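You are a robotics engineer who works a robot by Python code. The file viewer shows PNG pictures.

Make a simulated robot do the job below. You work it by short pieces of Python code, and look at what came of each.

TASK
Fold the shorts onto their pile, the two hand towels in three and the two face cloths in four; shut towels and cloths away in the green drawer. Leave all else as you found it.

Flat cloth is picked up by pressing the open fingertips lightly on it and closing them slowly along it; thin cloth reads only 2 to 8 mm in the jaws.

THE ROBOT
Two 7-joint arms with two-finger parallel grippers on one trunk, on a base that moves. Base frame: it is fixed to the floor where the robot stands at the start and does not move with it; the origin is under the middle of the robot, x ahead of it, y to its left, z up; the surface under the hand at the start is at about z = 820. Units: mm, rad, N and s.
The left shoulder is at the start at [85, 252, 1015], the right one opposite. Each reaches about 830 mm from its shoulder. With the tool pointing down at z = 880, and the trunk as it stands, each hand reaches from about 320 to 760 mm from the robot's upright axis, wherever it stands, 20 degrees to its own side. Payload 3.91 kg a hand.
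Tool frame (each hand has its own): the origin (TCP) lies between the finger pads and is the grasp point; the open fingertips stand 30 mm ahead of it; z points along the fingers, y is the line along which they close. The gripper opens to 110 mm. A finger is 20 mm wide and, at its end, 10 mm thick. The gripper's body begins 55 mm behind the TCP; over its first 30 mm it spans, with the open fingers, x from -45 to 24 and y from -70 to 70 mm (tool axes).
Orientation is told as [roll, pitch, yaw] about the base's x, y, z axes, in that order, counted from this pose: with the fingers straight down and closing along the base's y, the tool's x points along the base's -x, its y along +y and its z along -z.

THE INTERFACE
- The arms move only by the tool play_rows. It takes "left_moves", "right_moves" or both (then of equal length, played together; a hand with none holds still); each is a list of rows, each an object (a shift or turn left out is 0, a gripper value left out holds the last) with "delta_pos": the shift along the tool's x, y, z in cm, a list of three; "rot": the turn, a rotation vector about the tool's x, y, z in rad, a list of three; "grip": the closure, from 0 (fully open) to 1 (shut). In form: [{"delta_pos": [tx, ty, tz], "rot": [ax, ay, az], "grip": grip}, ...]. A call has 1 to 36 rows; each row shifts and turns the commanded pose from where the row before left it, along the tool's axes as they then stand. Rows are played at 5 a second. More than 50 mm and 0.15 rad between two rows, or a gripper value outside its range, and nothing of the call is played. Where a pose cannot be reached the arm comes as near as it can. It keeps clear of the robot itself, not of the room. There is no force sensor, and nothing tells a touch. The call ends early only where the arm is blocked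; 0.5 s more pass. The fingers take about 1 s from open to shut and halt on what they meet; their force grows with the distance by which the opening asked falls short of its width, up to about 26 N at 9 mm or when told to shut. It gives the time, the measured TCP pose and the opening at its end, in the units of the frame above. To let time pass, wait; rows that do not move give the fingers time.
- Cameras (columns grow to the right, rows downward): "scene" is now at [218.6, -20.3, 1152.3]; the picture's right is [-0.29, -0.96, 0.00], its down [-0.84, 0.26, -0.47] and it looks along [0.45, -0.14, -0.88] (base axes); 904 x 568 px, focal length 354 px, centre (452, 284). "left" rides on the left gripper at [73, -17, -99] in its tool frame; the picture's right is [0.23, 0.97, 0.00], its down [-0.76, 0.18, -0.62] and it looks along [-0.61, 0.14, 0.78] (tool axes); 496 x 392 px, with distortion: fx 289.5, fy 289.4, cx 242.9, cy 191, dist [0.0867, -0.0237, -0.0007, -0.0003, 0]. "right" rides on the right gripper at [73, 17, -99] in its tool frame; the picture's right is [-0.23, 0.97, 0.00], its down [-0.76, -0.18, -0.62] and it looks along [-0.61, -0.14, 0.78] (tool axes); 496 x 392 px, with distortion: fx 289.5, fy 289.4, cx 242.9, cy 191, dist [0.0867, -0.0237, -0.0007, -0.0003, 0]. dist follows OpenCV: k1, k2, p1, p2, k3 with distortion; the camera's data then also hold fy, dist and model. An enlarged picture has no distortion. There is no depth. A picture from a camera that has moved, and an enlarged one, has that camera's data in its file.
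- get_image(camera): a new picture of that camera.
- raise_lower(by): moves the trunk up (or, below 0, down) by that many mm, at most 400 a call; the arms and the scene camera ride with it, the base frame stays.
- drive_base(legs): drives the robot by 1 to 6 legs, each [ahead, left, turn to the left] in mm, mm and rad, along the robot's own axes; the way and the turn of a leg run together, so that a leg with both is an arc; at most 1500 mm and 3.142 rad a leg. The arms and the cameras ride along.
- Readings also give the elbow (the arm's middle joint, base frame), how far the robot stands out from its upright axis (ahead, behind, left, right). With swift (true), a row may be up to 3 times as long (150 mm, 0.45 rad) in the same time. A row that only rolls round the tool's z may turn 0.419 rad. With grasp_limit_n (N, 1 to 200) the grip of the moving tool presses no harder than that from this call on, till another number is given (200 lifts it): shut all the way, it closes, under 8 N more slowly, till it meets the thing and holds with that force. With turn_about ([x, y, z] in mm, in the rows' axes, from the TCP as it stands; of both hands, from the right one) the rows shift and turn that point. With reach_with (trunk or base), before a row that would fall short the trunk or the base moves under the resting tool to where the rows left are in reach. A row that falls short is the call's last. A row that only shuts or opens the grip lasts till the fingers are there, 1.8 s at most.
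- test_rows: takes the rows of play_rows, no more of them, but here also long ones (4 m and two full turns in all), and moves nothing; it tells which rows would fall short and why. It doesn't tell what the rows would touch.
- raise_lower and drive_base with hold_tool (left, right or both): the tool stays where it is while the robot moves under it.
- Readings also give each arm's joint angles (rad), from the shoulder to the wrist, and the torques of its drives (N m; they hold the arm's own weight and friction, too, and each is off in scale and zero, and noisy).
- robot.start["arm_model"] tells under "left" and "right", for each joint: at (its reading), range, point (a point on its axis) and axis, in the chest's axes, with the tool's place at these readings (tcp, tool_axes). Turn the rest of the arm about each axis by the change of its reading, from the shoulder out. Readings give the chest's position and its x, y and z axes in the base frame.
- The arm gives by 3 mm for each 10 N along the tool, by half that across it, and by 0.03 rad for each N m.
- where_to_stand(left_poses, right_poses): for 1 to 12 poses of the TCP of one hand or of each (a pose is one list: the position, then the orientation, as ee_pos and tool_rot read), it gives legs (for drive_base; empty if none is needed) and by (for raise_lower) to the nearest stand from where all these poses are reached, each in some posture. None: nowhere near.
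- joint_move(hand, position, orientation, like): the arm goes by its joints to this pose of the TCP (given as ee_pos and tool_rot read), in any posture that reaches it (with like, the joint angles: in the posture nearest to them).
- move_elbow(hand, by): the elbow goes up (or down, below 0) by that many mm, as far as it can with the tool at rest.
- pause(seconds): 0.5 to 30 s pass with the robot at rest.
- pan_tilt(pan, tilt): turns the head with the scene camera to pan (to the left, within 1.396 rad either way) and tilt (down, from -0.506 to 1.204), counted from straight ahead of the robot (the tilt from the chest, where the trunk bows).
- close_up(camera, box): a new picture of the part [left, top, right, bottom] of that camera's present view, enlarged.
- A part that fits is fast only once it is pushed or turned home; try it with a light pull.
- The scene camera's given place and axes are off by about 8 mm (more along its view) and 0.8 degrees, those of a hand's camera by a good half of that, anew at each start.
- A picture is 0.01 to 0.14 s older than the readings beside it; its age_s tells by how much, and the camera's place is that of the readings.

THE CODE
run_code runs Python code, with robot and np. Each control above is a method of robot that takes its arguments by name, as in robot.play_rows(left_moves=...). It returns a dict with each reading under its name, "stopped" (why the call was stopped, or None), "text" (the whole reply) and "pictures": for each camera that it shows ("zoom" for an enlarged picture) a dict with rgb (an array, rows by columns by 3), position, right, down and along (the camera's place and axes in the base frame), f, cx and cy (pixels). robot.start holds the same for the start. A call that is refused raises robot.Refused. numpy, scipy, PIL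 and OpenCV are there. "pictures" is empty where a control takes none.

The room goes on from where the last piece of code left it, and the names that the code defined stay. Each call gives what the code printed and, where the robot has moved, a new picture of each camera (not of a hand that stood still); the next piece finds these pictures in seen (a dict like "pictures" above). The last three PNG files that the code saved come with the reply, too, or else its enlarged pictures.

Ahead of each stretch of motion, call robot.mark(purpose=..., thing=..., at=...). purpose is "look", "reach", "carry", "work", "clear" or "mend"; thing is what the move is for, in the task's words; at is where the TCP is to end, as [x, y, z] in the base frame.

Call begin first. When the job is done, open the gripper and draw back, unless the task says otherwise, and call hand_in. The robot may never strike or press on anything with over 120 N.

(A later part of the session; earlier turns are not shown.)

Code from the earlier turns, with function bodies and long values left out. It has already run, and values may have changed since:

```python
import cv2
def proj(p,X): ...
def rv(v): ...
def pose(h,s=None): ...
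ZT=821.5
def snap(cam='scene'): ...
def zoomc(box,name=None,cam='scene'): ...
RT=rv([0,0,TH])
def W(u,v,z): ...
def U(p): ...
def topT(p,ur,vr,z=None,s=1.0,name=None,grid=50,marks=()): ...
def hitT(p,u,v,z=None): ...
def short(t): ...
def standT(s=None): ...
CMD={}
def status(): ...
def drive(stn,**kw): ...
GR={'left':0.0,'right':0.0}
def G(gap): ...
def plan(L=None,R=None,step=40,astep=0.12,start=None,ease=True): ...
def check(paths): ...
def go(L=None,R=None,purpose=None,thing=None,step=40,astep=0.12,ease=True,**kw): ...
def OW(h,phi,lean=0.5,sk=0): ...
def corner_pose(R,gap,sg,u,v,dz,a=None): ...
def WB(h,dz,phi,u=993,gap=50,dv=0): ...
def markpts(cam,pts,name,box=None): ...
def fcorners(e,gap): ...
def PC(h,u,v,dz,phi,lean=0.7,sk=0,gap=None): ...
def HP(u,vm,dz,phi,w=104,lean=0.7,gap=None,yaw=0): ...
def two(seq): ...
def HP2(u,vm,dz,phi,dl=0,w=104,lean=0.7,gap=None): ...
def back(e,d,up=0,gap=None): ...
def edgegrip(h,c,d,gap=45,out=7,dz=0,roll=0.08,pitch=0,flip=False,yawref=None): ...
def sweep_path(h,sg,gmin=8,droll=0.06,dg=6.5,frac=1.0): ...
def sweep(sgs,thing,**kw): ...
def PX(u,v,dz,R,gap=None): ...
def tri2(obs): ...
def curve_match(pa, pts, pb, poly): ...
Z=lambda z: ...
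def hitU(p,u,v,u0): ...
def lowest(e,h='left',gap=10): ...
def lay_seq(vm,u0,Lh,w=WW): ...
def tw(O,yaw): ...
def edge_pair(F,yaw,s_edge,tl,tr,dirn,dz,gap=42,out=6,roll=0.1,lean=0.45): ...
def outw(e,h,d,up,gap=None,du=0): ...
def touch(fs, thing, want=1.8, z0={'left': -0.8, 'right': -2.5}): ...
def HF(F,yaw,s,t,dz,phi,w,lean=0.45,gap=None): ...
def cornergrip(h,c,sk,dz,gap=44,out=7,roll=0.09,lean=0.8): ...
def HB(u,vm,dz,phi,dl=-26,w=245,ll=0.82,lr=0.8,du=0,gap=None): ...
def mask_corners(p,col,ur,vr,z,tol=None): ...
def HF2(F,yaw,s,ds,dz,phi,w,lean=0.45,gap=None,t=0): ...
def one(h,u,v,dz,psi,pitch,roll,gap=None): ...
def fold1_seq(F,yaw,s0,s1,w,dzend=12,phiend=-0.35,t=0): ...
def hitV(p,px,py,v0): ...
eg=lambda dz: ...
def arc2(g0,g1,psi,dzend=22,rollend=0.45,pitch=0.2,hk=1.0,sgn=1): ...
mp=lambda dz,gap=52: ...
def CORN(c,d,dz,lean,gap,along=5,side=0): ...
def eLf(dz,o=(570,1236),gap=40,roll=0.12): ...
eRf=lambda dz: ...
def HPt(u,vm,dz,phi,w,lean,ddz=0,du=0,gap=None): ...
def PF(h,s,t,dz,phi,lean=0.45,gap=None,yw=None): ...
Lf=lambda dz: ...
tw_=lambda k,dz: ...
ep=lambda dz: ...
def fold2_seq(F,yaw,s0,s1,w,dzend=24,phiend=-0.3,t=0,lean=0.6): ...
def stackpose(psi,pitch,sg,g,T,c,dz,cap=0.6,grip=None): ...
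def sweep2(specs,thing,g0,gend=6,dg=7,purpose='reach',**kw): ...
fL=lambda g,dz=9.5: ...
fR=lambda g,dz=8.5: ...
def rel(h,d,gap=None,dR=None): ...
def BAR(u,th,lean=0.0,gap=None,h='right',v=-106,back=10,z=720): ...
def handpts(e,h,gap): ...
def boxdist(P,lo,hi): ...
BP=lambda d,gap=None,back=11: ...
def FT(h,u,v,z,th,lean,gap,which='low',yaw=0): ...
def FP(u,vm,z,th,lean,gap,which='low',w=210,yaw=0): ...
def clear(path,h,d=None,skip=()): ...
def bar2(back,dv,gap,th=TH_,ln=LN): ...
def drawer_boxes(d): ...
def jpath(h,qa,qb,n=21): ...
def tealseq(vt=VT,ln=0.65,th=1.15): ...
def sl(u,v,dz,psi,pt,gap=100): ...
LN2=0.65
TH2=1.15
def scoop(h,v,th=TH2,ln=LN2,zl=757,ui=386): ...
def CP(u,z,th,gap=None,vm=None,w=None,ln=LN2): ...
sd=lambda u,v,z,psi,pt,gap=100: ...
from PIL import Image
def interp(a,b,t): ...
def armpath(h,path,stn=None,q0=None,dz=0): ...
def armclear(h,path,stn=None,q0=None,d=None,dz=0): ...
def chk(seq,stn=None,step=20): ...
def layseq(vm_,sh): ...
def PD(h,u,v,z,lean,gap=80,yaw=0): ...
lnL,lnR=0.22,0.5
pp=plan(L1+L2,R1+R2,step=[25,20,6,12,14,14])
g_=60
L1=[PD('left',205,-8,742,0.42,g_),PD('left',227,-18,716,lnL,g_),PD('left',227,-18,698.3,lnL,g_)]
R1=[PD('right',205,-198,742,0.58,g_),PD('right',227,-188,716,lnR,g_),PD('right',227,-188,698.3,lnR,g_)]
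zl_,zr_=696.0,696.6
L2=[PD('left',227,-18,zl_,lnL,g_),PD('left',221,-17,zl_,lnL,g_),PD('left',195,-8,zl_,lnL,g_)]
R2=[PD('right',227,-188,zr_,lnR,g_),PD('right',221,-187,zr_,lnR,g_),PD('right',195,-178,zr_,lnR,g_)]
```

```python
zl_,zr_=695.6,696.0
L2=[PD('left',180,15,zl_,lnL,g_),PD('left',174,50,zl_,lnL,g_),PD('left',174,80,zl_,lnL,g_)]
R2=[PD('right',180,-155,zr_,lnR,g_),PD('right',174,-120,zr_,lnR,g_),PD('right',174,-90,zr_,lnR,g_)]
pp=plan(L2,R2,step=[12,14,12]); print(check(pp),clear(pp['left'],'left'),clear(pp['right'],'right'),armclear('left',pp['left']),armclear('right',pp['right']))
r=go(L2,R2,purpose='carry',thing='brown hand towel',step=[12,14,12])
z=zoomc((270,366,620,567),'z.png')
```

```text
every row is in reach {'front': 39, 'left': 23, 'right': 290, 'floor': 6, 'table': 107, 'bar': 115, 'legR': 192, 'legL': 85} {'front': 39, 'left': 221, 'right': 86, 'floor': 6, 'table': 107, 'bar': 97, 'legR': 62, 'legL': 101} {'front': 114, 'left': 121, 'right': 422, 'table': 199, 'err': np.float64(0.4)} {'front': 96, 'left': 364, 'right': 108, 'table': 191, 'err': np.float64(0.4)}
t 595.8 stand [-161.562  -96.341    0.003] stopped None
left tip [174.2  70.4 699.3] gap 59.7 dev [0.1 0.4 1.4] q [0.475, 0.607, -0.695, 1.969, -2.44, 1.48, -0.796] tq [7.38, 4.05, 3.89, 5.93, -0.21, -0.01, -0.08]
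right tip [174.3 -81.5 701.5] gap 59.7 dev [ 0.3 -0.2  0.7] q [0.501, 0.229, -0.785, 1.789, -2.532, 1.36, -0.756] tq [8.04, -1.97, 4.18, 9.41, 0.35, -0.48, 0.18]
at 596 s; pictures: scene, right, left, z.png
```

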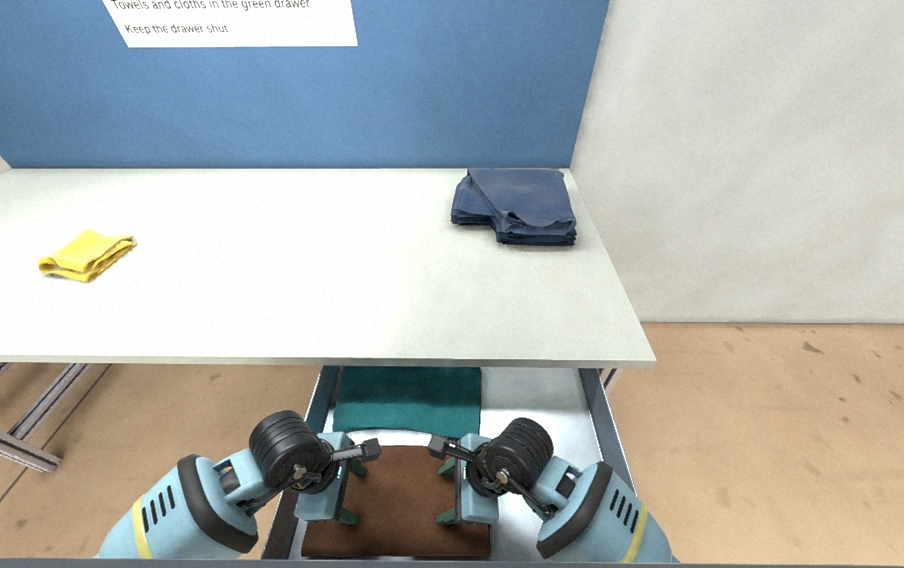

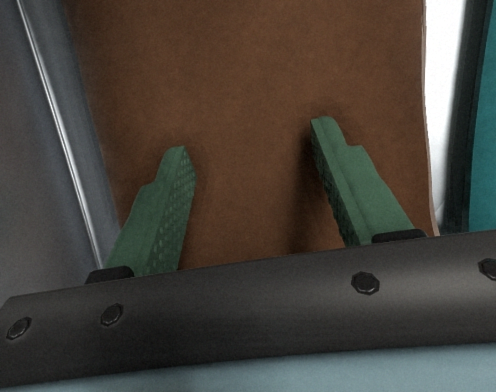

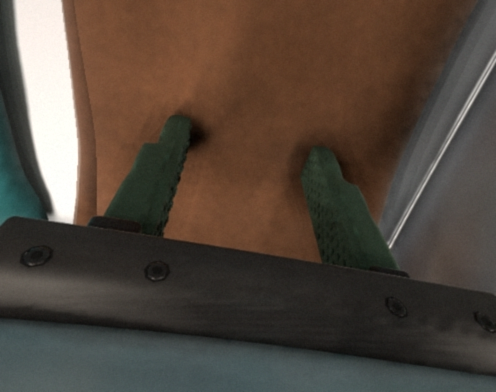

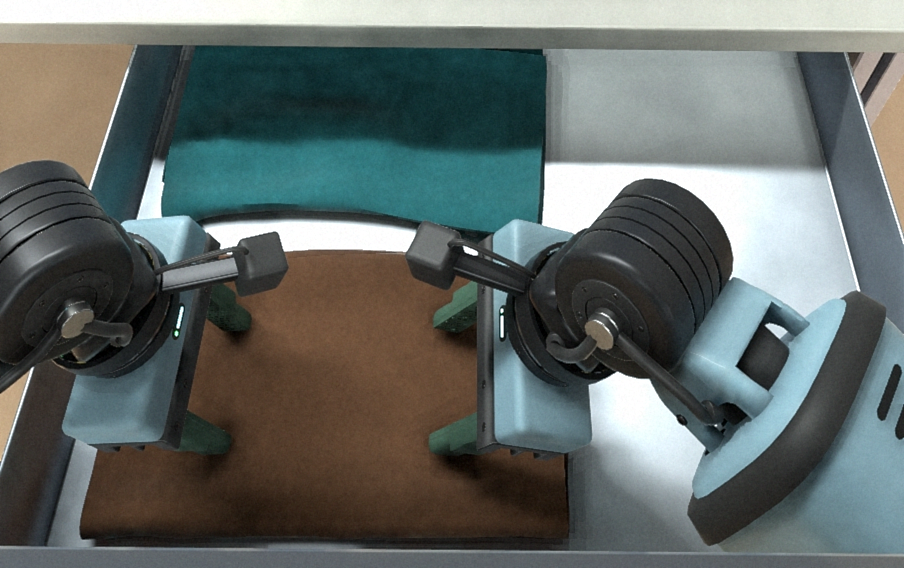

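```python
a=standT()
def relpose(e,frm,to):
    # pose e given for stand frm -> the same relative pose at stand to
    Rr=rv([0,0,to[2]-frm[2]]); return (Rr@(e[0]-W(frm[0],frm[1],0))+W(to[0],to[1],0),Rr@e[1],e[2])
for stn in((-90,797,0),(-110,797,0),(-90,850,0)):
    Lt=FT('left',250,797+40,850,1.05,LN2,88); Rt=sl(380,700,85,0.1,0.6,60)
    Ln=relpose(Lt,stn,a); Rn=relpose(Rt,stn,a)
    Lp=[PD('left',175,78,730,lnL,g_),PD('left',178,55,815,0.35,g_),Ln]
    Rp=[PD('right',175,-95,730,lnR,g_),PD('right',200,-140,815,0.45,g_),Rn]
    pp=plan(Lp,Rp,step=[18,35,40]); print(stn,check(pp),clear(pp['left'],'left'),clear(pp['right'],'right'),armclear('left',pp['left']),armclear('right',pp['right']))
    print(min(np.linalg.norm(handpts(x,'left',80)[:,None]-handpts(y,'right',80)[None],axis=2).min() for x,y in zip(pp['left'],pp['right'])), handpts(Ln,'left',88)[:,2].min())
    qR=armpath('right',pp['right'])[-1][0]; qL=armpath('left',pp['left'])[-1][0]
    st={'left':Lt[:2],'right':Rt[:2]}
    pr=plan(None,[sl(630,790,50,0.1,0.75),sl(640,790,10,0.1,0.75)],start=st)['right']; o=armpath('right',pr,stn,qR); print('R',np.round(o[-1][0],2),round(o[-1][1],1))
    pl=plan([FT('left',280,800,780,TH2,LN2,88),FT('left',358,790,821,TH2,LN2,10)],None,start=st)['left']; o=armpath('left',pl,stn,qL); print('L',np.round(qL,2),np.round(o[-1][0],2),max(x[1] for x in o))
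```

```text
(-90, 797, 0) every row is in reach {'front': 39, 'left': 26, 'right': 310, 'floor': 13, 'table': 122, 'bar': 136, 'legR': 208, 'legL': 107} {'front': 39, 'left': 224, 'right': 163, 'floor': 13, 'table': 101, 'bar': 100, 'legR': 70, 'legL': 101} {'front': 136, 'left': 138, 'right': 485, 'table': 217, 'err': np.float64(0.4)} {'front': 98, 'left': 366, 'right': 112, 'table': 210, 'err': np.float64(0.2)}
57.57629149283046 838.3145354033408
R [ 1.46 -0.06 -1.25  0.72 -2.69  0.88 -2.26] 0.1
L [-0.02  0.27 -0.45  2.42 -2.84  0.82 -1.46] [ 0.2   0.14 -0.51  1.97 -2.79  0.56 -1.61] 0.17677967398341915
(-110, 797, 0) every row is in reach {'front': 39, 'left': 26, 'right': 310, 'floor': 13, 'table': 123, 'bar': 136, 'legR': 219, 'legL': 107} {'front': 39, 'left': 224, 'right': 163, 'floor': 13, 'table': 92, 'bar': 100, 'legR': 70, 'legL': 101} {'front': 136, 'left': 138, 'right': 485, 'table': 217, 'err': np.float64(0.3)} {'front': 98, 'left': 366, 'right': 112, 'table': 210, 'err': np.float64(0.2)}
57.57629149283046 838.3145354033408
R [ 1.5  -0.18 -1.22  0.44 -2.63  0.75 -2.38] 0.1
L [ 0.07  0.31 -0.47  2.38 -2.84  0.83 -1.39] [ 0.27  0.16 -0.52  1.92 -2.79  0.55 -1.57] 0.19776453940265565
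(-90, 850, 0) left hand would fall short: row 17, 18, 19, 20, 21, 22 (row 17: joint 5 at its end (1 is at the shoulder); short by 8.0 mm and 0.052 rad; another posture of the arm reaches the last pose; with reach_with the robot looks for a place from which the rows are in reach) {'front': 39, 'left': 26, 'right': 259, 'floor': 13, 'table': 123, 'bar': 136, 'legR': 179, 'legL': 107} {'front': 39, 'left': 224, 'right': 148, 'floor': 13, 'table': 101, 'bar': 100, 'legR': 70, 'legL': 101} {'front': 136, 'left': 138, 'right': 437, 'table': 217, 'err': np.float64(12.6)} {'front': 98, 'left': 366, 'right': 112, 'table': 210, 'err': np.float64(0.2)}
57.57629149283046 838.3145354033408
R [ 1.4   0.09 -1.18  0.9  -2.71  0.92 -2.31] 0.0
L [-0.21 -0.34 -0.33  2.35 -2.78  1.   -2.13] [ 0.06 -0.34 -0.28  1.9  -2.66  0.7  -2.24] 0.21886787168245855
at 596 s; pictures: scene
```

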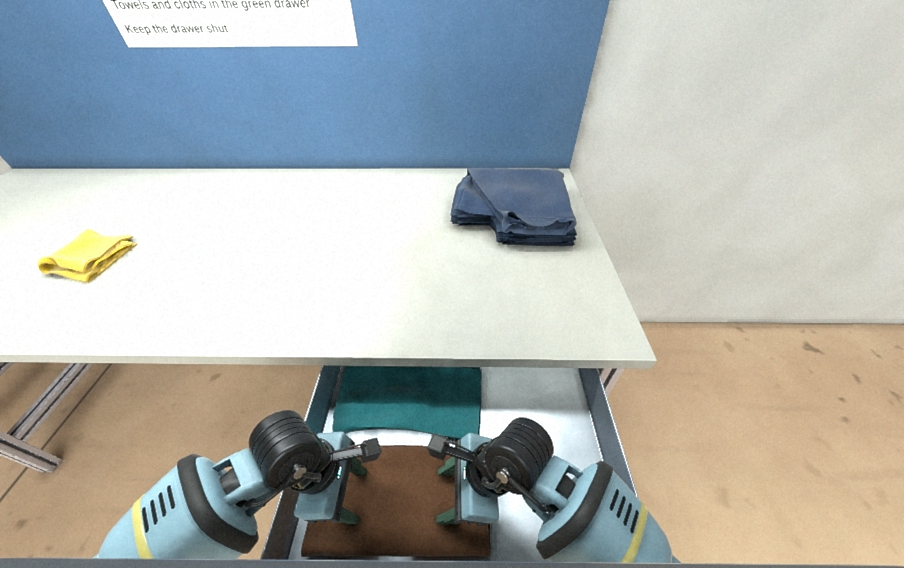

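```python
stn=(-88,765,0)
Lt=FT('left',262,765+150,850,1.0,LN2,88); Rt=sl(380,665,85,0.15,0.6,60)
Ln=relpose(Lt,stn,a); Rn=relpose(Rt,stn,a)
Lp=[PD('left',175,78,730,lnL,g_),PD('left',180,62,815,0.35,g_),Ln]
Rp=[PD('right',175,-95,730,lnR,g_),PD('right',200,-140,815,0.45,g_),Rn]
pp=plan(Lp,Rp,step=[18,35,40]); print(check(pp),clear(pp['left'],'left'),clear(pp['right'],'right'),armclear('left',pp['left']),armclear('right',pp['right']))
qR=armpath('right',pp['right'])[-1][0]
pr=plan(None,[sl(630,790,50,0.15,0.75),sl(640,790,10,0.15,0.75)],start={'right':Rt[:2]})['right']; o=armpath('right',pr,stn,qR); print('R',np.round(o[-1][0],2),round(o[-1][1],1))
r=go(Lp,Rp,purpose='clear',thing='brown hand towel',step=[18,35,40])
print(U(r['right_elbow']),U(r['left_elbow']))
z=zoomc((270,366,620,567),'z.png')
```

```text
every row is in reach {'front': 39, 'left': 26, 'right': 373, 'floor': 13, 'table': 122, 'bar': 136, 'legR': 249, 'legL': 107} {'front': 39, 'left': 224, 'right': 163, 'floor': 13, 'table': 101, 'bar': 100, 'legR': 70, 'legL': 101} {'front': 136, 'left': 138, 'right': 505, 'table': 217, 'err': np.float64(0.2)} {'front': 98, 'left': 366, 'right': 112, 'table': 210, 'err': np.float64(0.2)}
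R [ 1.47 -0.15 -1.24  0.6  -2.67  0.82 -2.32] 0.1
t 600.9 stand [-161.562  -96.341    0.003] stopped None
left tip [212.   55.8 887.2] gap 87.9 dev [0.3 0.9 0.3] q [-0.009, 0.813, -0.298, 2.428, -2.594, 0.586, -1.159] tq [4.01, 6.57, 4.36, 8.0, -0.06, -0.96, 0.03]
right tip [ 315.6 -193.1  912.5] gap 59.7 dev [0.7 0.6 0.4] q [1.401, 0.597, -1.36, 2.176, -2.559, 1.583, -1.838] tq [15.41, 0.37, 10.72, 4.51, -0.45, -0.24, 0.22]
[ 146.122 -514.411 1056.9  ] [-171.503  386.585  966.2  ]
at 601 s; pictures: scene, right, left, z.png
```

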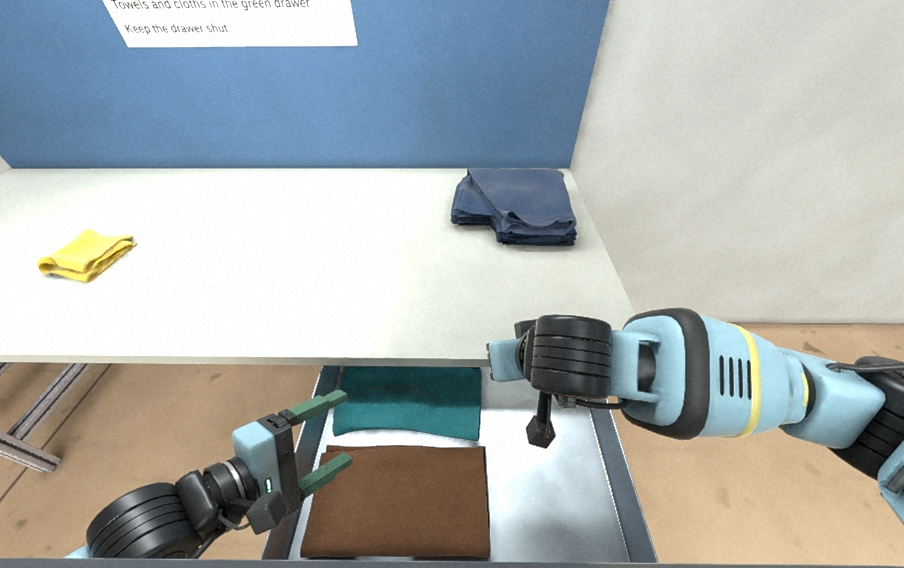

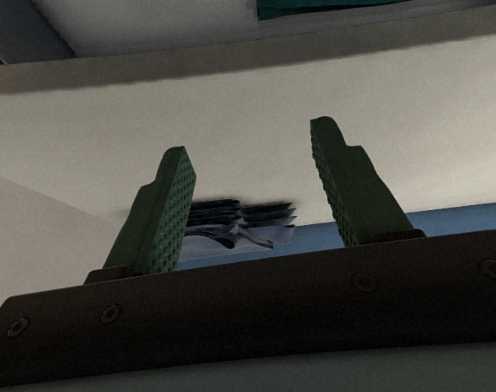

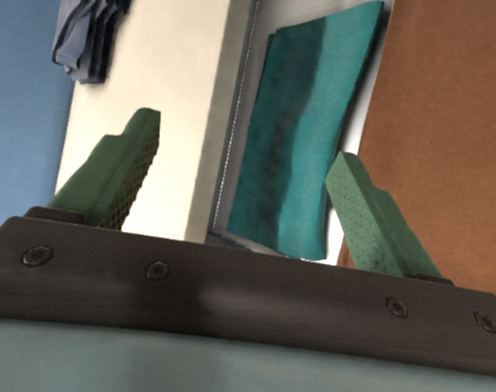

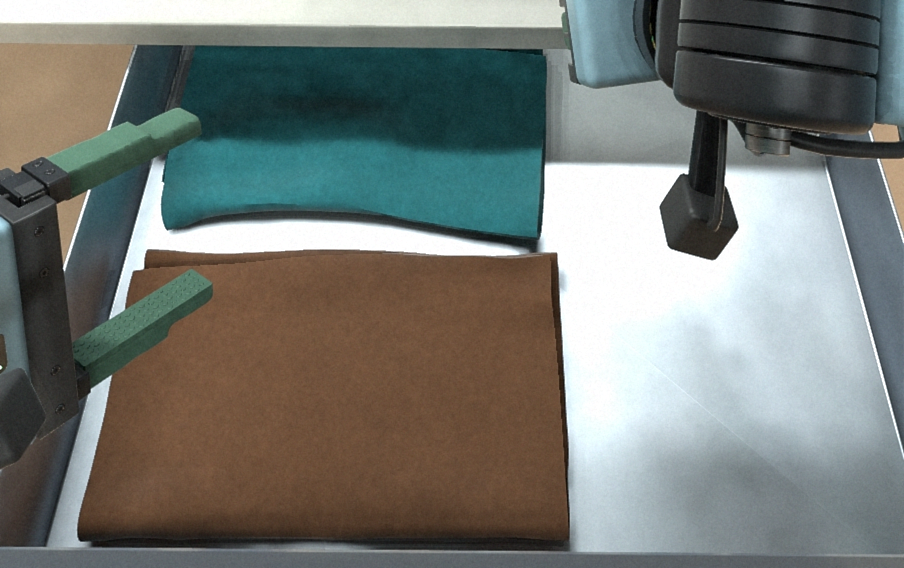

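```python
robot.mark(purpose='reach',thing='yellow face cloth',at=[float(x) for x in Rt[0]])
drive(stn)
p=snap('scene'); topT(p,(480,820),(640,960),z=ZT+14,s=2.5,name='t.png')
pc=proj(p,W(640,797,ZT+15)); print(pc)
z=zoomc((pc[0]-75,pc[1]-47,pc[0]+75,pc[1]+47),'z.png')
```

```text
t 608.7 stand [-89.24  768.499   0.006] stopped None
left tip [281.5 923.1 887.2] gap 87.9 dev [0. 0. 0.] q [-0.009, 0.813, -0.298, 2.428, -2.594, 0.586, -1.159] tq [3.06, 6.2, 3.8, 7.31, -0.15, -1.05, -0.09]
right tip [384.7 674.3 912.4] gap 59.7 dev [0. 0. 0.] q [1.401, 0.597, -1.36, 2.176, -2.559, 1.583, -1.838] tq [15.79, 0.52, 10.82, 4.14, -0.45, -0.36, 0.19]
(array(443.67), array(276.663))
at 609 s; pictures: scene, right, left, t.png, z.png
```

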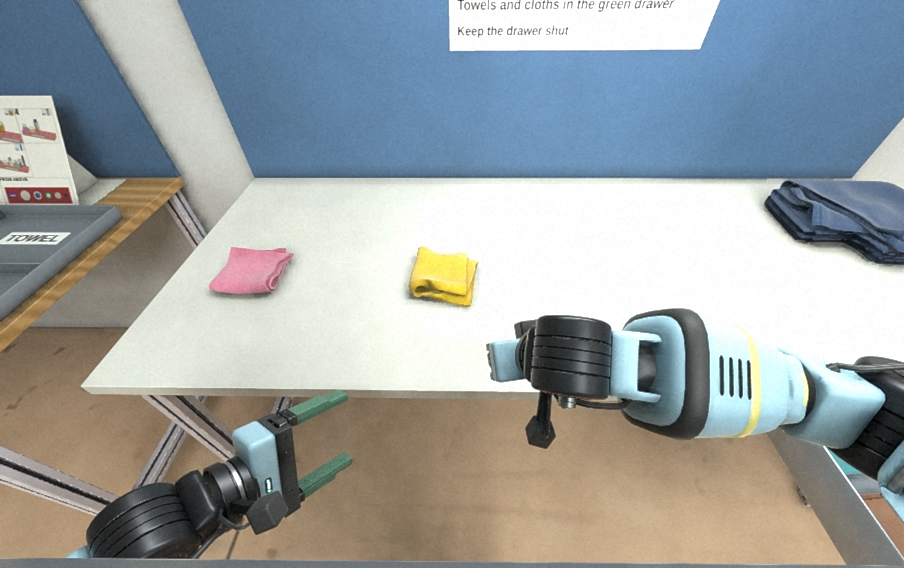

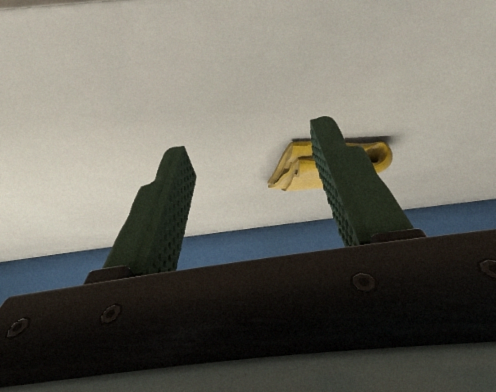

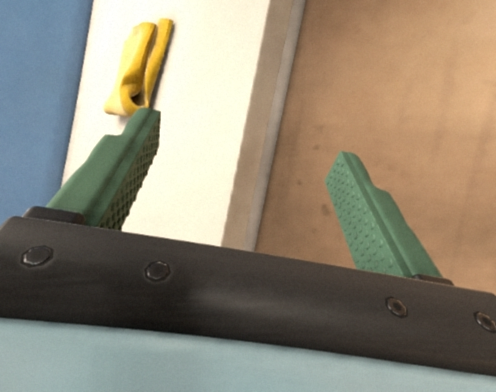

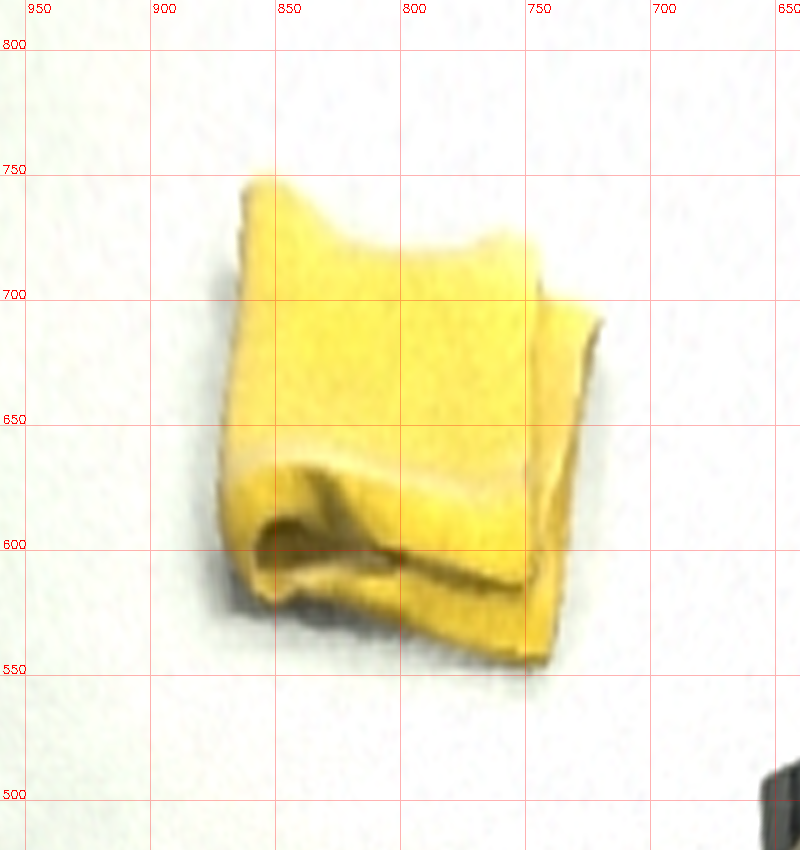

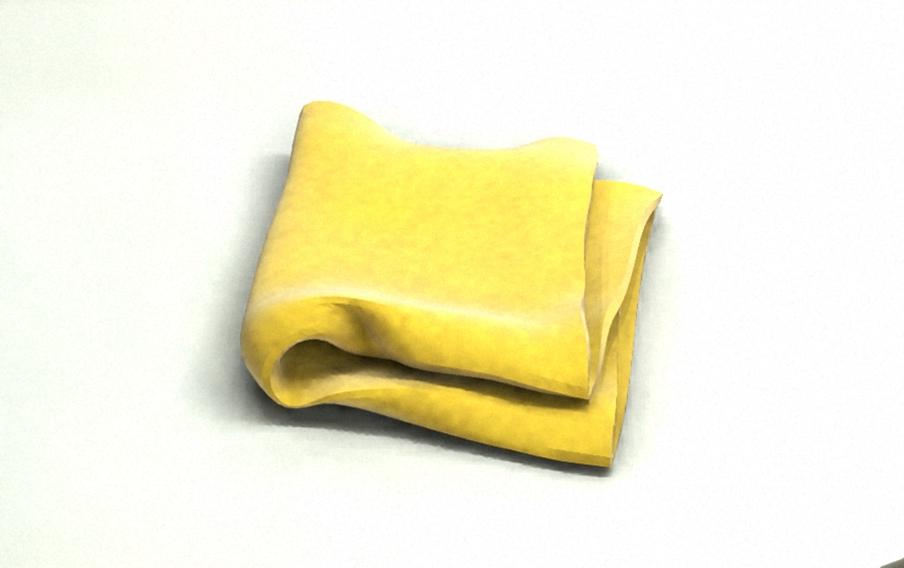

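```python
from scipy.spatial import cKDTree
def boxpts(lo,hi,d=5):
    ax=[np.linspace(a,b,max(2,int(np.ceil(abs(b-a)/d))+1)) for a,b in zip(lo,hi)]
    Gd=np.stack(np.meshgrid(*ax,indexing='ij'),-1); m=np.zeros(Gd.shape[:3],bool); m[[0,-1]]=True; m[:,[0,-1]]=True; m[:,:,[0,-1]]=True
    return Gd[m]
def dense(e,h,gap=None):
    gap=110*(1-e[2]) if gap is None else gap; s=-1 if h=='left' else 1; P=[]
    for sg in(-1,1):
        P+=[boxpts((-10,sg*gap/2,8),(10,sg*(gap/2+10),30),4),boxpts((-10,sg*gap/2,-55),(10,sg*(gap/2+17),8),5)]
    P+=[boxpts((-45,-70,-110),(24,70,-55),8),boxpts((51,17*s-22,-124),(95,17*s+22,-84),6),boxpts((-45,-50,-230),(55,50,-110),12)]
    P=np.vstack(P); return (e[0]+P@e[1].T)@RT
def hd(eL,eR,gL=None,gR=None):
    return round(cKDTree(dense(eL,'left',gL)).query(dense(eR,'right',gR))[0].min())
vc=830
for psi,pt in((0.2,0.15),(0.45,0.15),(0.45,0.4),(0.6,0.4),(0.2,-0.3),(0.45,-0.3)):
    eR=sl(395,vc-5,11,psi,pt,42)
    print(psi,pt,[hd(FT('left',uu,vc+dv,zz,TH2,LN2,88),eR) for uu,dv,zz in((270,60,790),(300,35,795),(325,15,800),(340,5,803),(358,0,805))])
```

```text
0.2 0.15 [55, 30, 10, 1, 1]
0.45 0.15 [48, 22, 3, 1, 0]
0.45 0.4 [33, 6, 0, 1, 1]
0.6 0.4 [37, 13, 1, 0, 1]
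0.2 -0.3 [73, 37, 14, 3, 0]
0.45 -0.3 [64, 32, 6, 1, 1]
at 609 s; pictures: none, as the robot has not moved
```

```python
g2=42
RA=[sl(520,745,105,0.15,0.68,g2),sl(628,790,72,0.15,0.76,g2),sl(640,793,36,0.15,0.77,g2),sl(640,793,10.0,0.15,0.77,g2)]
pp=plan(None,RA,step=[45,40,22,9]); o=armpath('right',pp['right']); print(np.round(o[-1][0],2),check(pp))
r=go(None,RA,purpose='reach',thing='yellow face cloth',step=[45,40,22,9])
print([np.round(U(c),1) for c in fcorners(pose('right'),g2)])
z=zoomc((pc[0]-75,pc[1]-47,pc[0]+75,pc[1]+47),'z.png')
zl=zoomc((60,0,220,126),'zl.png','left')
```

```text
[ 1.5  -0.13 -1.37  0.61 -2.6   0.79 -2.25] every row is in reach
t 611.6 stand [-89.252 768.3     0.006] stopped None
left tip [280.9 922.1 887.4] gap 87.9 dev [-0.6 -1.   0.2] q [-0.009, 0.813, -0.298, 2.429, -2.594, 0.586, -1.159] tq [3.22, 5.98, 4.0, 6.65, -0.15, -0.99, -0.04]
right tip [647.5 793.8 840.3] gap 42.0 dev [ 0.3 -0.2  1.7] q [1.529, -0.127, -1.445, 0.611, -2.552, 0.777, -2.213] tq [19.36, -2.8, 6.37, 3.45, 0.02, -0.4, 0.26]
[array([657.6, 774.1, 847.3]), array([643.5, 771.9, 833.3]), array([651.5, 815.6, 847.2]), array([637.3, 813.5, 833.2])]
at 612 s; pictures: scene, right, z.png, zl.png
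```

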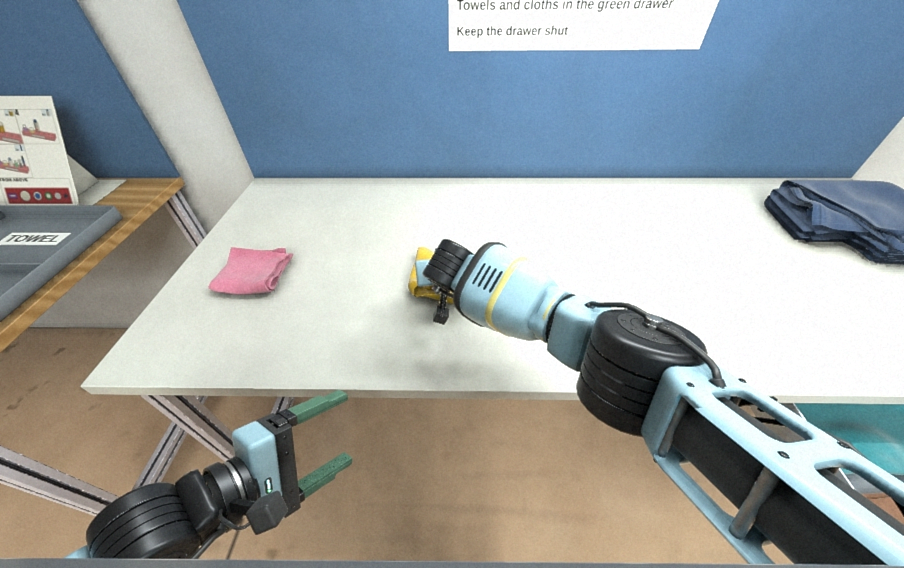

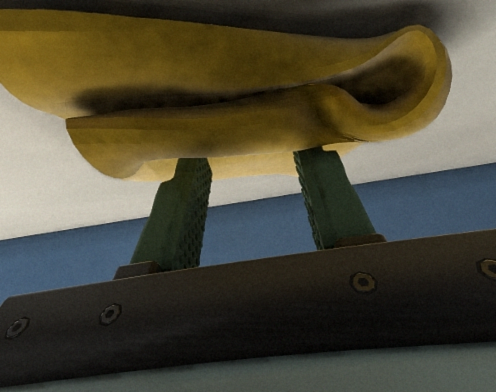

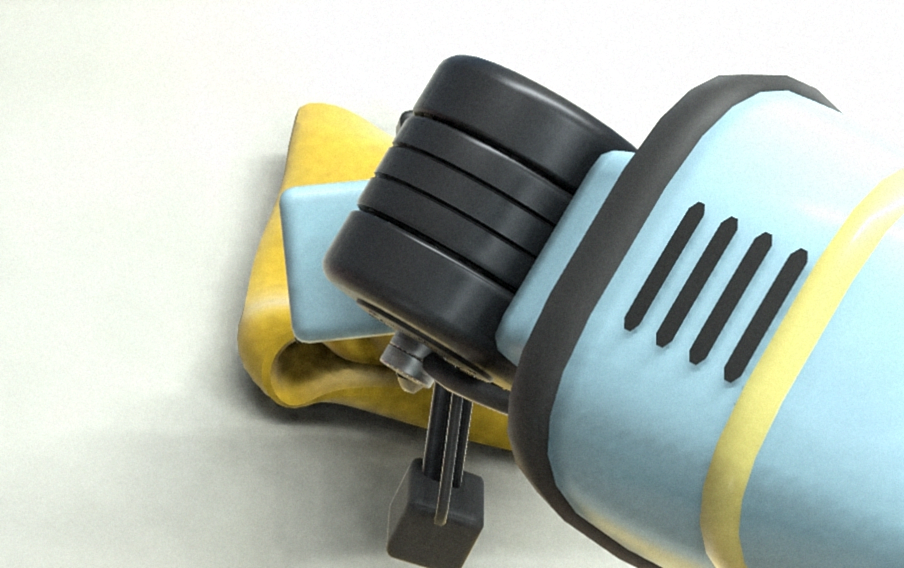

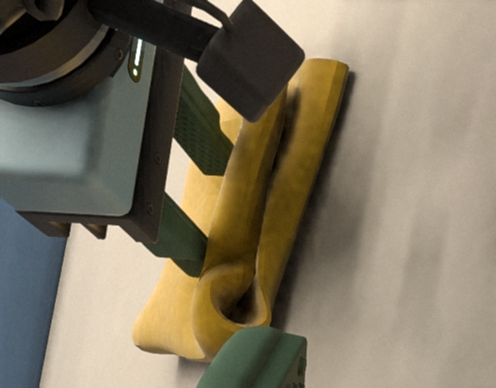

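```python
RS=[sl(630,793,9.8,0.15,0.75,g2),sl(560,802,9.9,0.22,0.6,g2),sl(480,815,10.0,0.30,0.42,g2),sl(425,823,10.1,0.33,0.27,g2)]
a0=(CMD['left'][0],CMD['left'][1],GR['left']); LPf=FT('left',268,895,785,TH2,LN2,88)
LP=[interp(a0,LPf,t) for t in(0.05,0.35,0.7,1.0)]
pp=plan(LP,RS,step=[7,16,20,16]); print(check(pp),min(hd(x,y) for x,y in zip(pp['left'],pp['right'])))
r=go(LP,RS,purpose='carry',thing='yellow face cloth',step=[7,16,20,16])
p=snap('scene'); pc=proj(p,W(420,825,ZT+15))
z=zoomc((pc[0]-90,pc[1]-56,pc[0]+90,pc[1]+56),'z.png')
```

```text
every row is in reach 71
t 614.8 stand [-89.152 768.294   0.006] stopped None
left tip [285.7 893.8 825.4] gap 87.9 dev [-0.2 -1.2  0.3] q [-0.066, 0.572, -0.356, 2.203, -2.512, 0.356, -1.627] tq [2.95, 3.72, 2.45, 8.76, -0.05, -0.95, -0.04]
right tip [435.3 826.2 835.9] gap 42.0 dev [ 1.1 -0.1  1.6] q [1.491, 0.075, -1.44, 1.372, -2.234, 1.41, -2.182] tq [16.99, -3.0, 9.03, 3.54, 0.4, -0.13, 0.13]
at 615 s; pictures: scene, right, left, z.png
```

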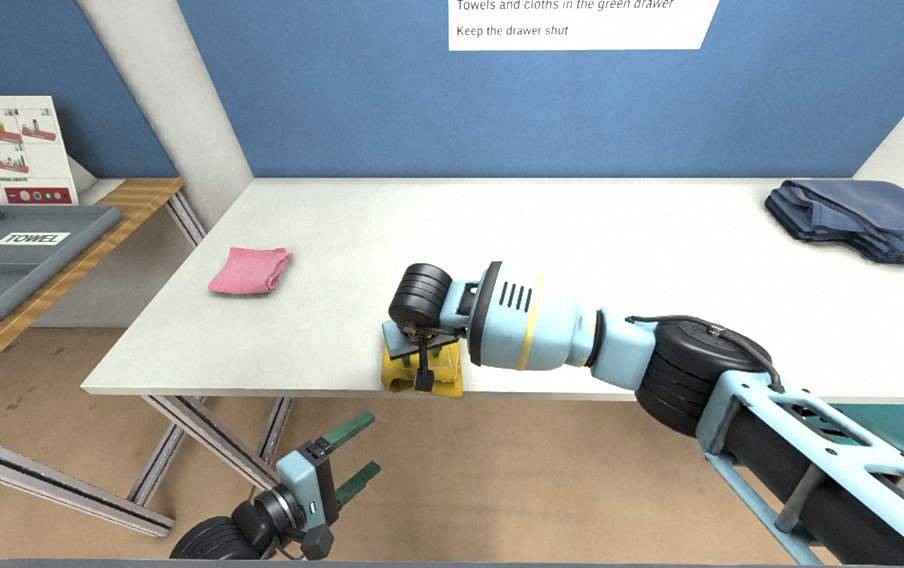

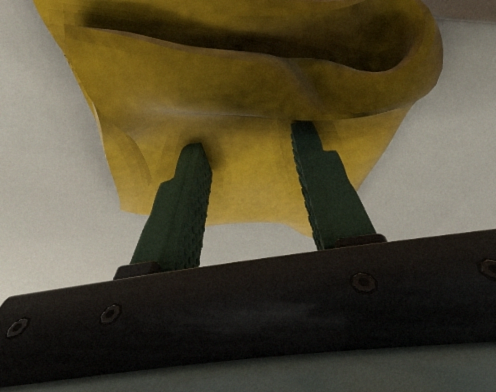

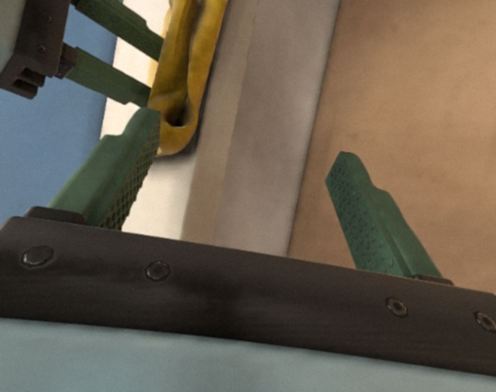

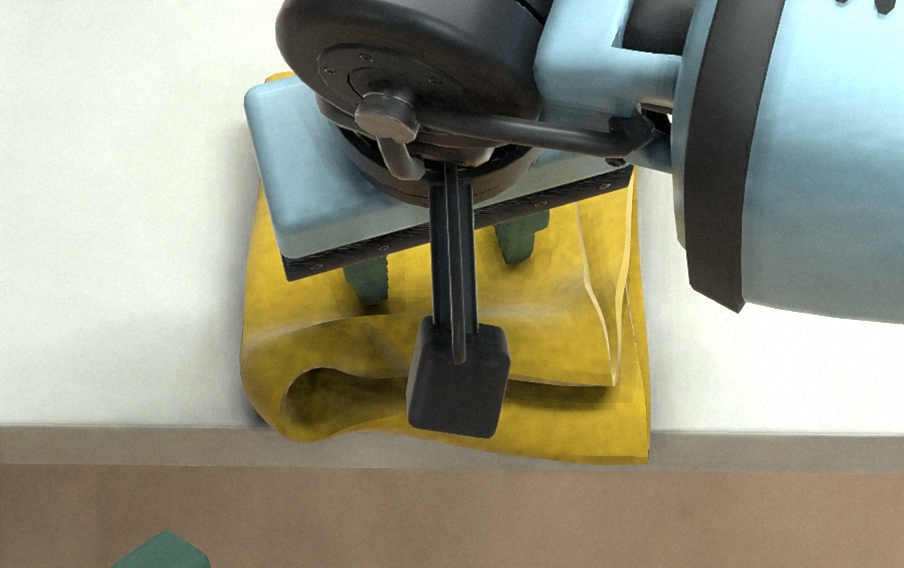

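```python
zr=zoomc((0,0,496,392),'zr.png','right')
zl=zoomc((100,0,300,158),'zl.png','left')
for nm,px,zs in(('bottom NR',(648,462),(2,6,10)),('top NR',(614,386),(15,22,30)),('bottom mid',(400,433),(5,10)),('spine bottom',(305,442),(5,10)),('top mid',(400,380),(20,30)),('edge',(200,427),(0,))):
    print(nm,[np.round(hitT(z,*px,ZT+k)) for k in zs])
```

```text
bottom NR [array([360., 756., 824.]), array([358., 756., 828.]), array([356., 756., 832.])]
top NR [array([381., 767., 836.]), array([377., 767., 844.]), array([372., 767., 852.])]
bottom mid [array([368., 839., 826.]), array([365., 839., 832.])]
spine bottom [array([364., 871., 826.]), array([362., 870., 832.])]
top mid [array([379., 839., 842.]), array([373., 838., 852.])]
edge [array([372., 909., 822.])]
at 615 s; pictures: zr.png, zl.png
```

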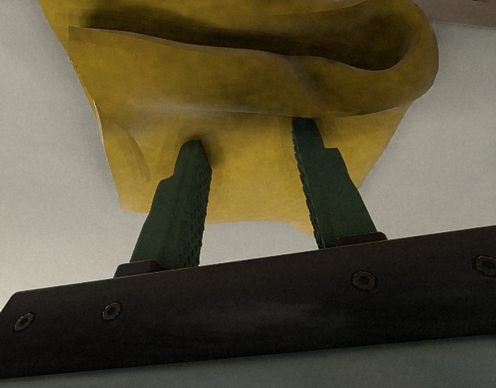

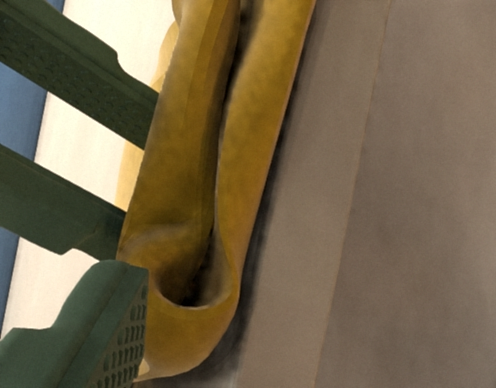

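```python
r=go(None,[sl(388,824,10.1,0.33,0.18,g2)],purpose='carry',thing='yellow face cloth',step=[11])
p=snap('scene'); pc=proj(p,W(400,825,ZT+15))
z=zoomc((pc[0]-90,pc[1]-56,pc[0]+90,pc[1]+56),'z.png')
q=zoomc((0,0,496,392),None,'left')
im=q['rgb'].copy()
for uu,zz,col in((368,ZT,(255,0,0)),(368,ZT-30,(0,0,255)),(358,ZT,(0,255,0))):
    for vv in range(700,960,10):
        x,y=proj(q,W(uu,vv,zz)); cv2.circle(im,(int(round(float(x))),int(round(float(y)))),1,col,-1)
Image.fromarray(im).resize((992,784)).save('q.png')
```

```text
t 616.1 stand [-89.252 768.3     0.006] stopped None
left tip [285.8 894.  825.6] gap 87.9 dev [-0.1 -1.   0.5] q [-0.066, 0.574, -0.356, 2.203, -2.512, 0.356, -1.627] tq [2.25, 4.56, 2.23, 8.45, 0.02, -0.97, -0.01]
right tip [398.4 827.2 835.1] gap 42.0 dev [ 1.  -0.1  1.7] q [1.482, 0.07, -1.445, 1.431, -2.171, 1.497, -2.133] tq [16.78, -2.91, 9.21, 4.72, 0.37, -0.16, 0.24]
at 616 s; pictures: scene, right, z.png, q.png
```

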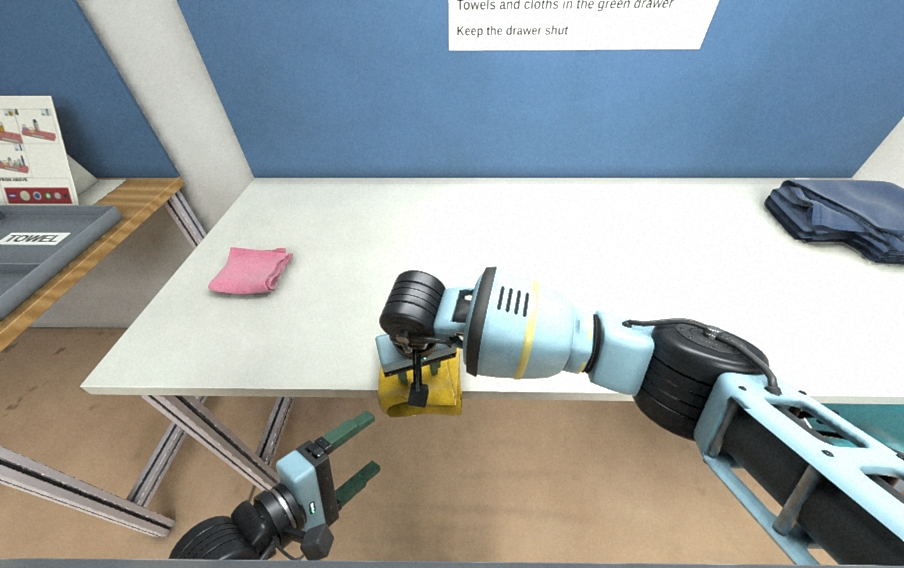

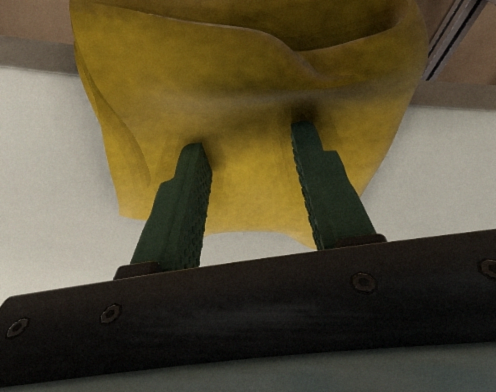

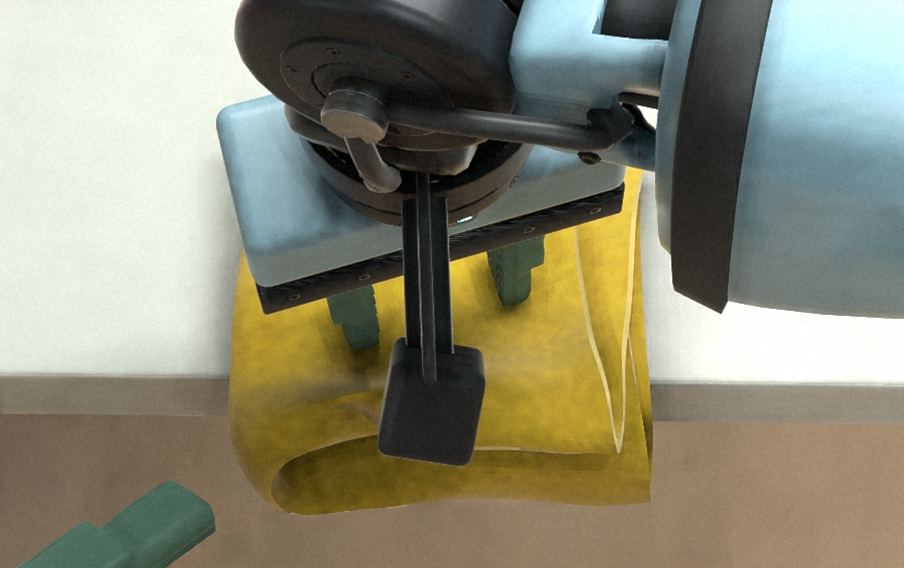

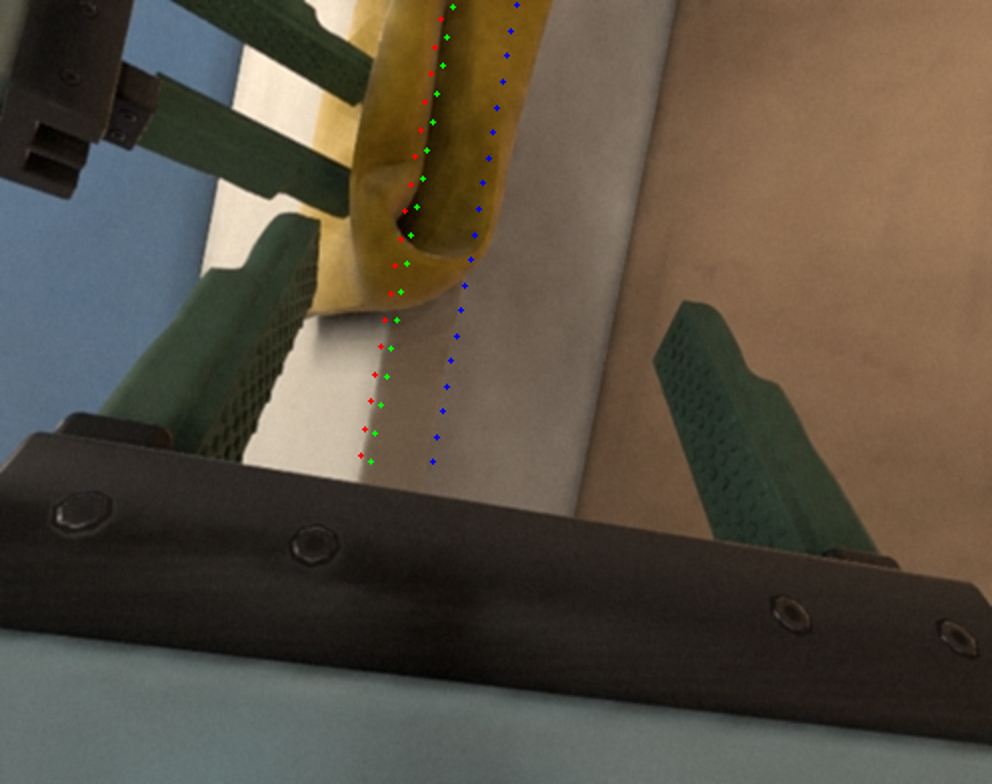

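```python
print(tri2([(z,295,513),(q,237,131)]))
f=lambda u,v,zz,g=100:FT('left',u,v,zz,TH2,LN2,g)
Lw=[f(305,868,778),f(318,858,778),f(335,838,780),f(356,814,782)]
Rw=[sl(388,824,10.1,0.33,0.18,g2),sl(390,818,34,0.33,0.18,g2),sl(400,765,75,0.3,0.25,g2),sl(395,680,95,0.25,0.35,g2)]
pp=plan(Lw,Rw,step=[18,14,28,30]); print(check(pp),[hd(x,y) for x,y in zip(pp['left'],pp['right'])],clear(pp['left'],'left')['table'])
```

```text
(array([332.3, 876.3, 807.3]), [array([-6.8, -3.9]), array([ 2.5, -3.4])])
every row is in reach [43, 30, 21, 15, 12, 20, 34, 49, 68, 89, 100] 13
at 616 s; pictures: scene
```

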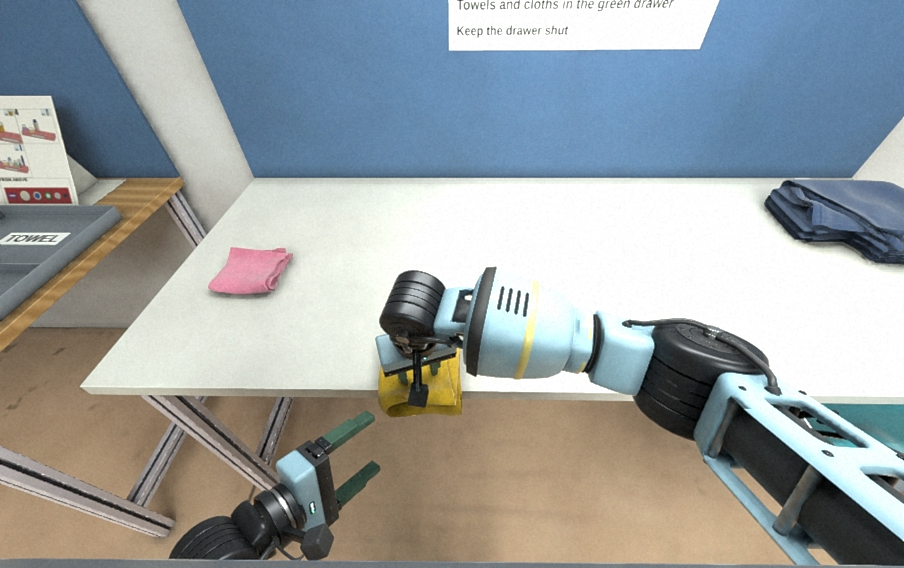

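```python
Lw=[f(303,868,778),f(316,860,778),f(334,840,780),f(356,814,782)]
Rw=[sl(388,824,10.1,0.33,0.18,g2),sl(392,821,46,0.33,0.18,g2),sl(402,765,80,0.3,0.25,g2),sl(395,680,95,0.25,0.35,g2)]
pp=plan(Lw,Rw,step=[18,16,28,30]); print([hd(x,y) for x,y in zip(pp['left'],pp['right'])])
r=go(Lw,Rw,purpose='reach',thing='yellow face cloth',step=[18,16,28,30])
z=zoomc((pc[0]-90,pc[1]-56,pc[0]+90,pc[1]+56),'z.png')
```

```text
[44, 31, 22, 18, 17, 21, 28, 42, 55, 72, 90, 100]
t 619.1 stand [-89.252 768.3     0.006] stopped None
left tip [376.3 812.7 827.5] gap 99.9 dev [-0.1 -1.3 -0.1] q [0.244, 0.276, -0.459, 1.977, -2.632, 0.539, -1.628] tq [6.86, 0.48, 1.39, 8.1, -0.02, -1.1, -0.08]
right tip [404.4 681.4 920.1] gap 42.0 dev [ 0.3 -1.   0.2] q [1.531, 0.536, -1.333, 1.957, -2.183, 1.56, -2.056] tq [17.49, 0.56, 11.43, 3.04, -0.13, -0.4, 0.16]
at 619 s; pictures: scene, right, left, z.png
```

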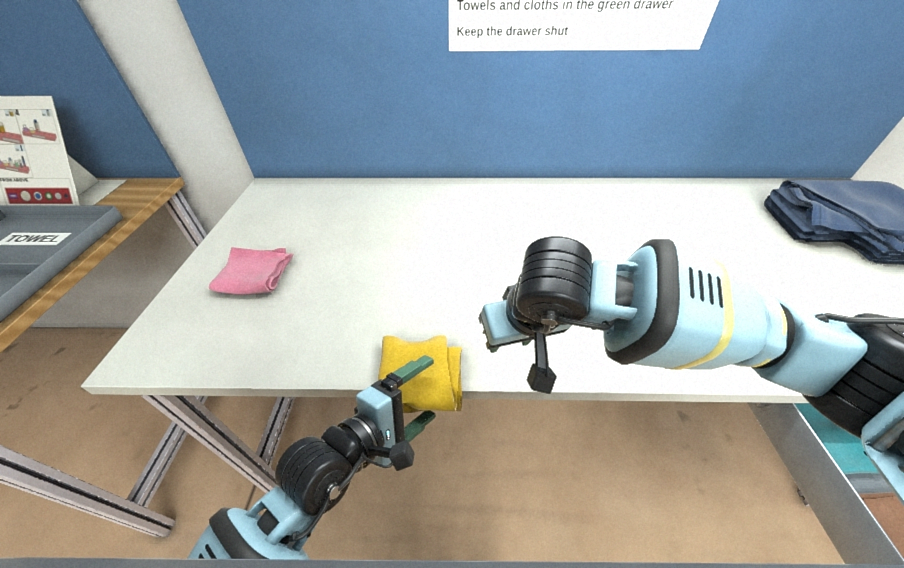

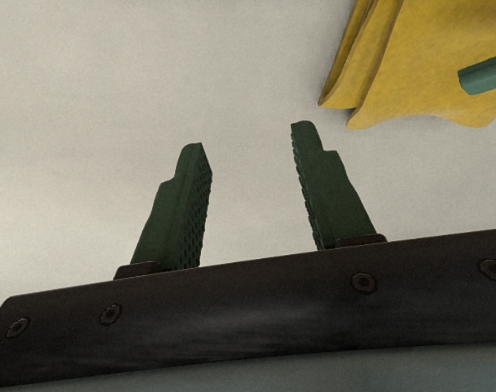

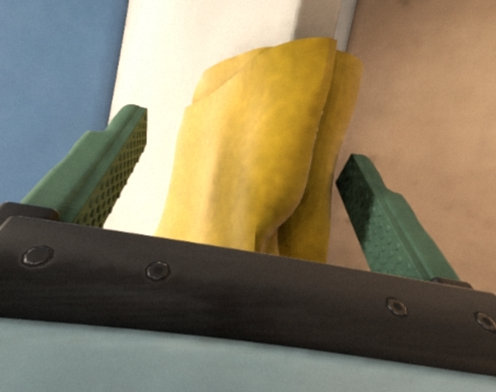

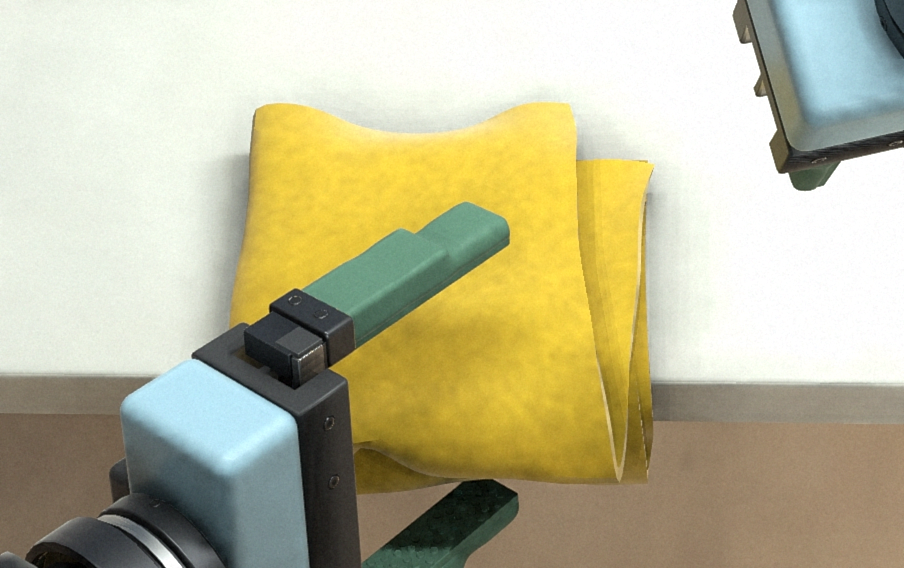

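```python
status()
p=snap('scene'); pc=proj(p,W(400,825,ZT+15))
z=zoomc((pc[0]-90,pc[1]-56,pc[0]+90,pc[1]+56),'z.png')
q=snap('left')
print('top NR',tri2([(z,618,481),(q,334,39)]))
print('bottom NR',tri2([(z,647,483),(q,361,63)]))
print([np.round(U(c),1) for c in fcorners(pose('left'),100)])
```

```text
t 619.1 stand [-89.252 768.3     0.006] stopped None
left tip [376.3 812.7 827.5] gap 99.9 dev [-0.1 -1.3 -0.1] q [0.244, 0.276, -0.459, 1.977, -2.632, 0.539, -1.628] tq [6.86, 0.48, 1.39, 8.1, -0.02, -1.1, -0.08]
right tip [404.4 681.4 920.1] gap 42.0 dev [ 0.3 -1.   0.2] q [1.531, 0.536, -1.333, 1.957, -2.183, 1.56, -2.056] tq [17.49, 0.56, 11.43, 3.04, -0.13, -0.4, 0.16]
top NR (array([337.9, 767.6, 821.9]), [array([-2.9, -4.6]), array([ 4.4, -3.1])])
bottom NR (array([355.6, 757.7, 783.5]), [array([-2.4, -4.3]), array([ 3.6, -2. ])])
[array([402.3, 820.7, 870.7]), array([391.2, 804.7, 875.6]), array([361.4, 820.7, 779.4]), array([350.3, 804.7, 784.4])]
at 619 s; pictures: z.png
```

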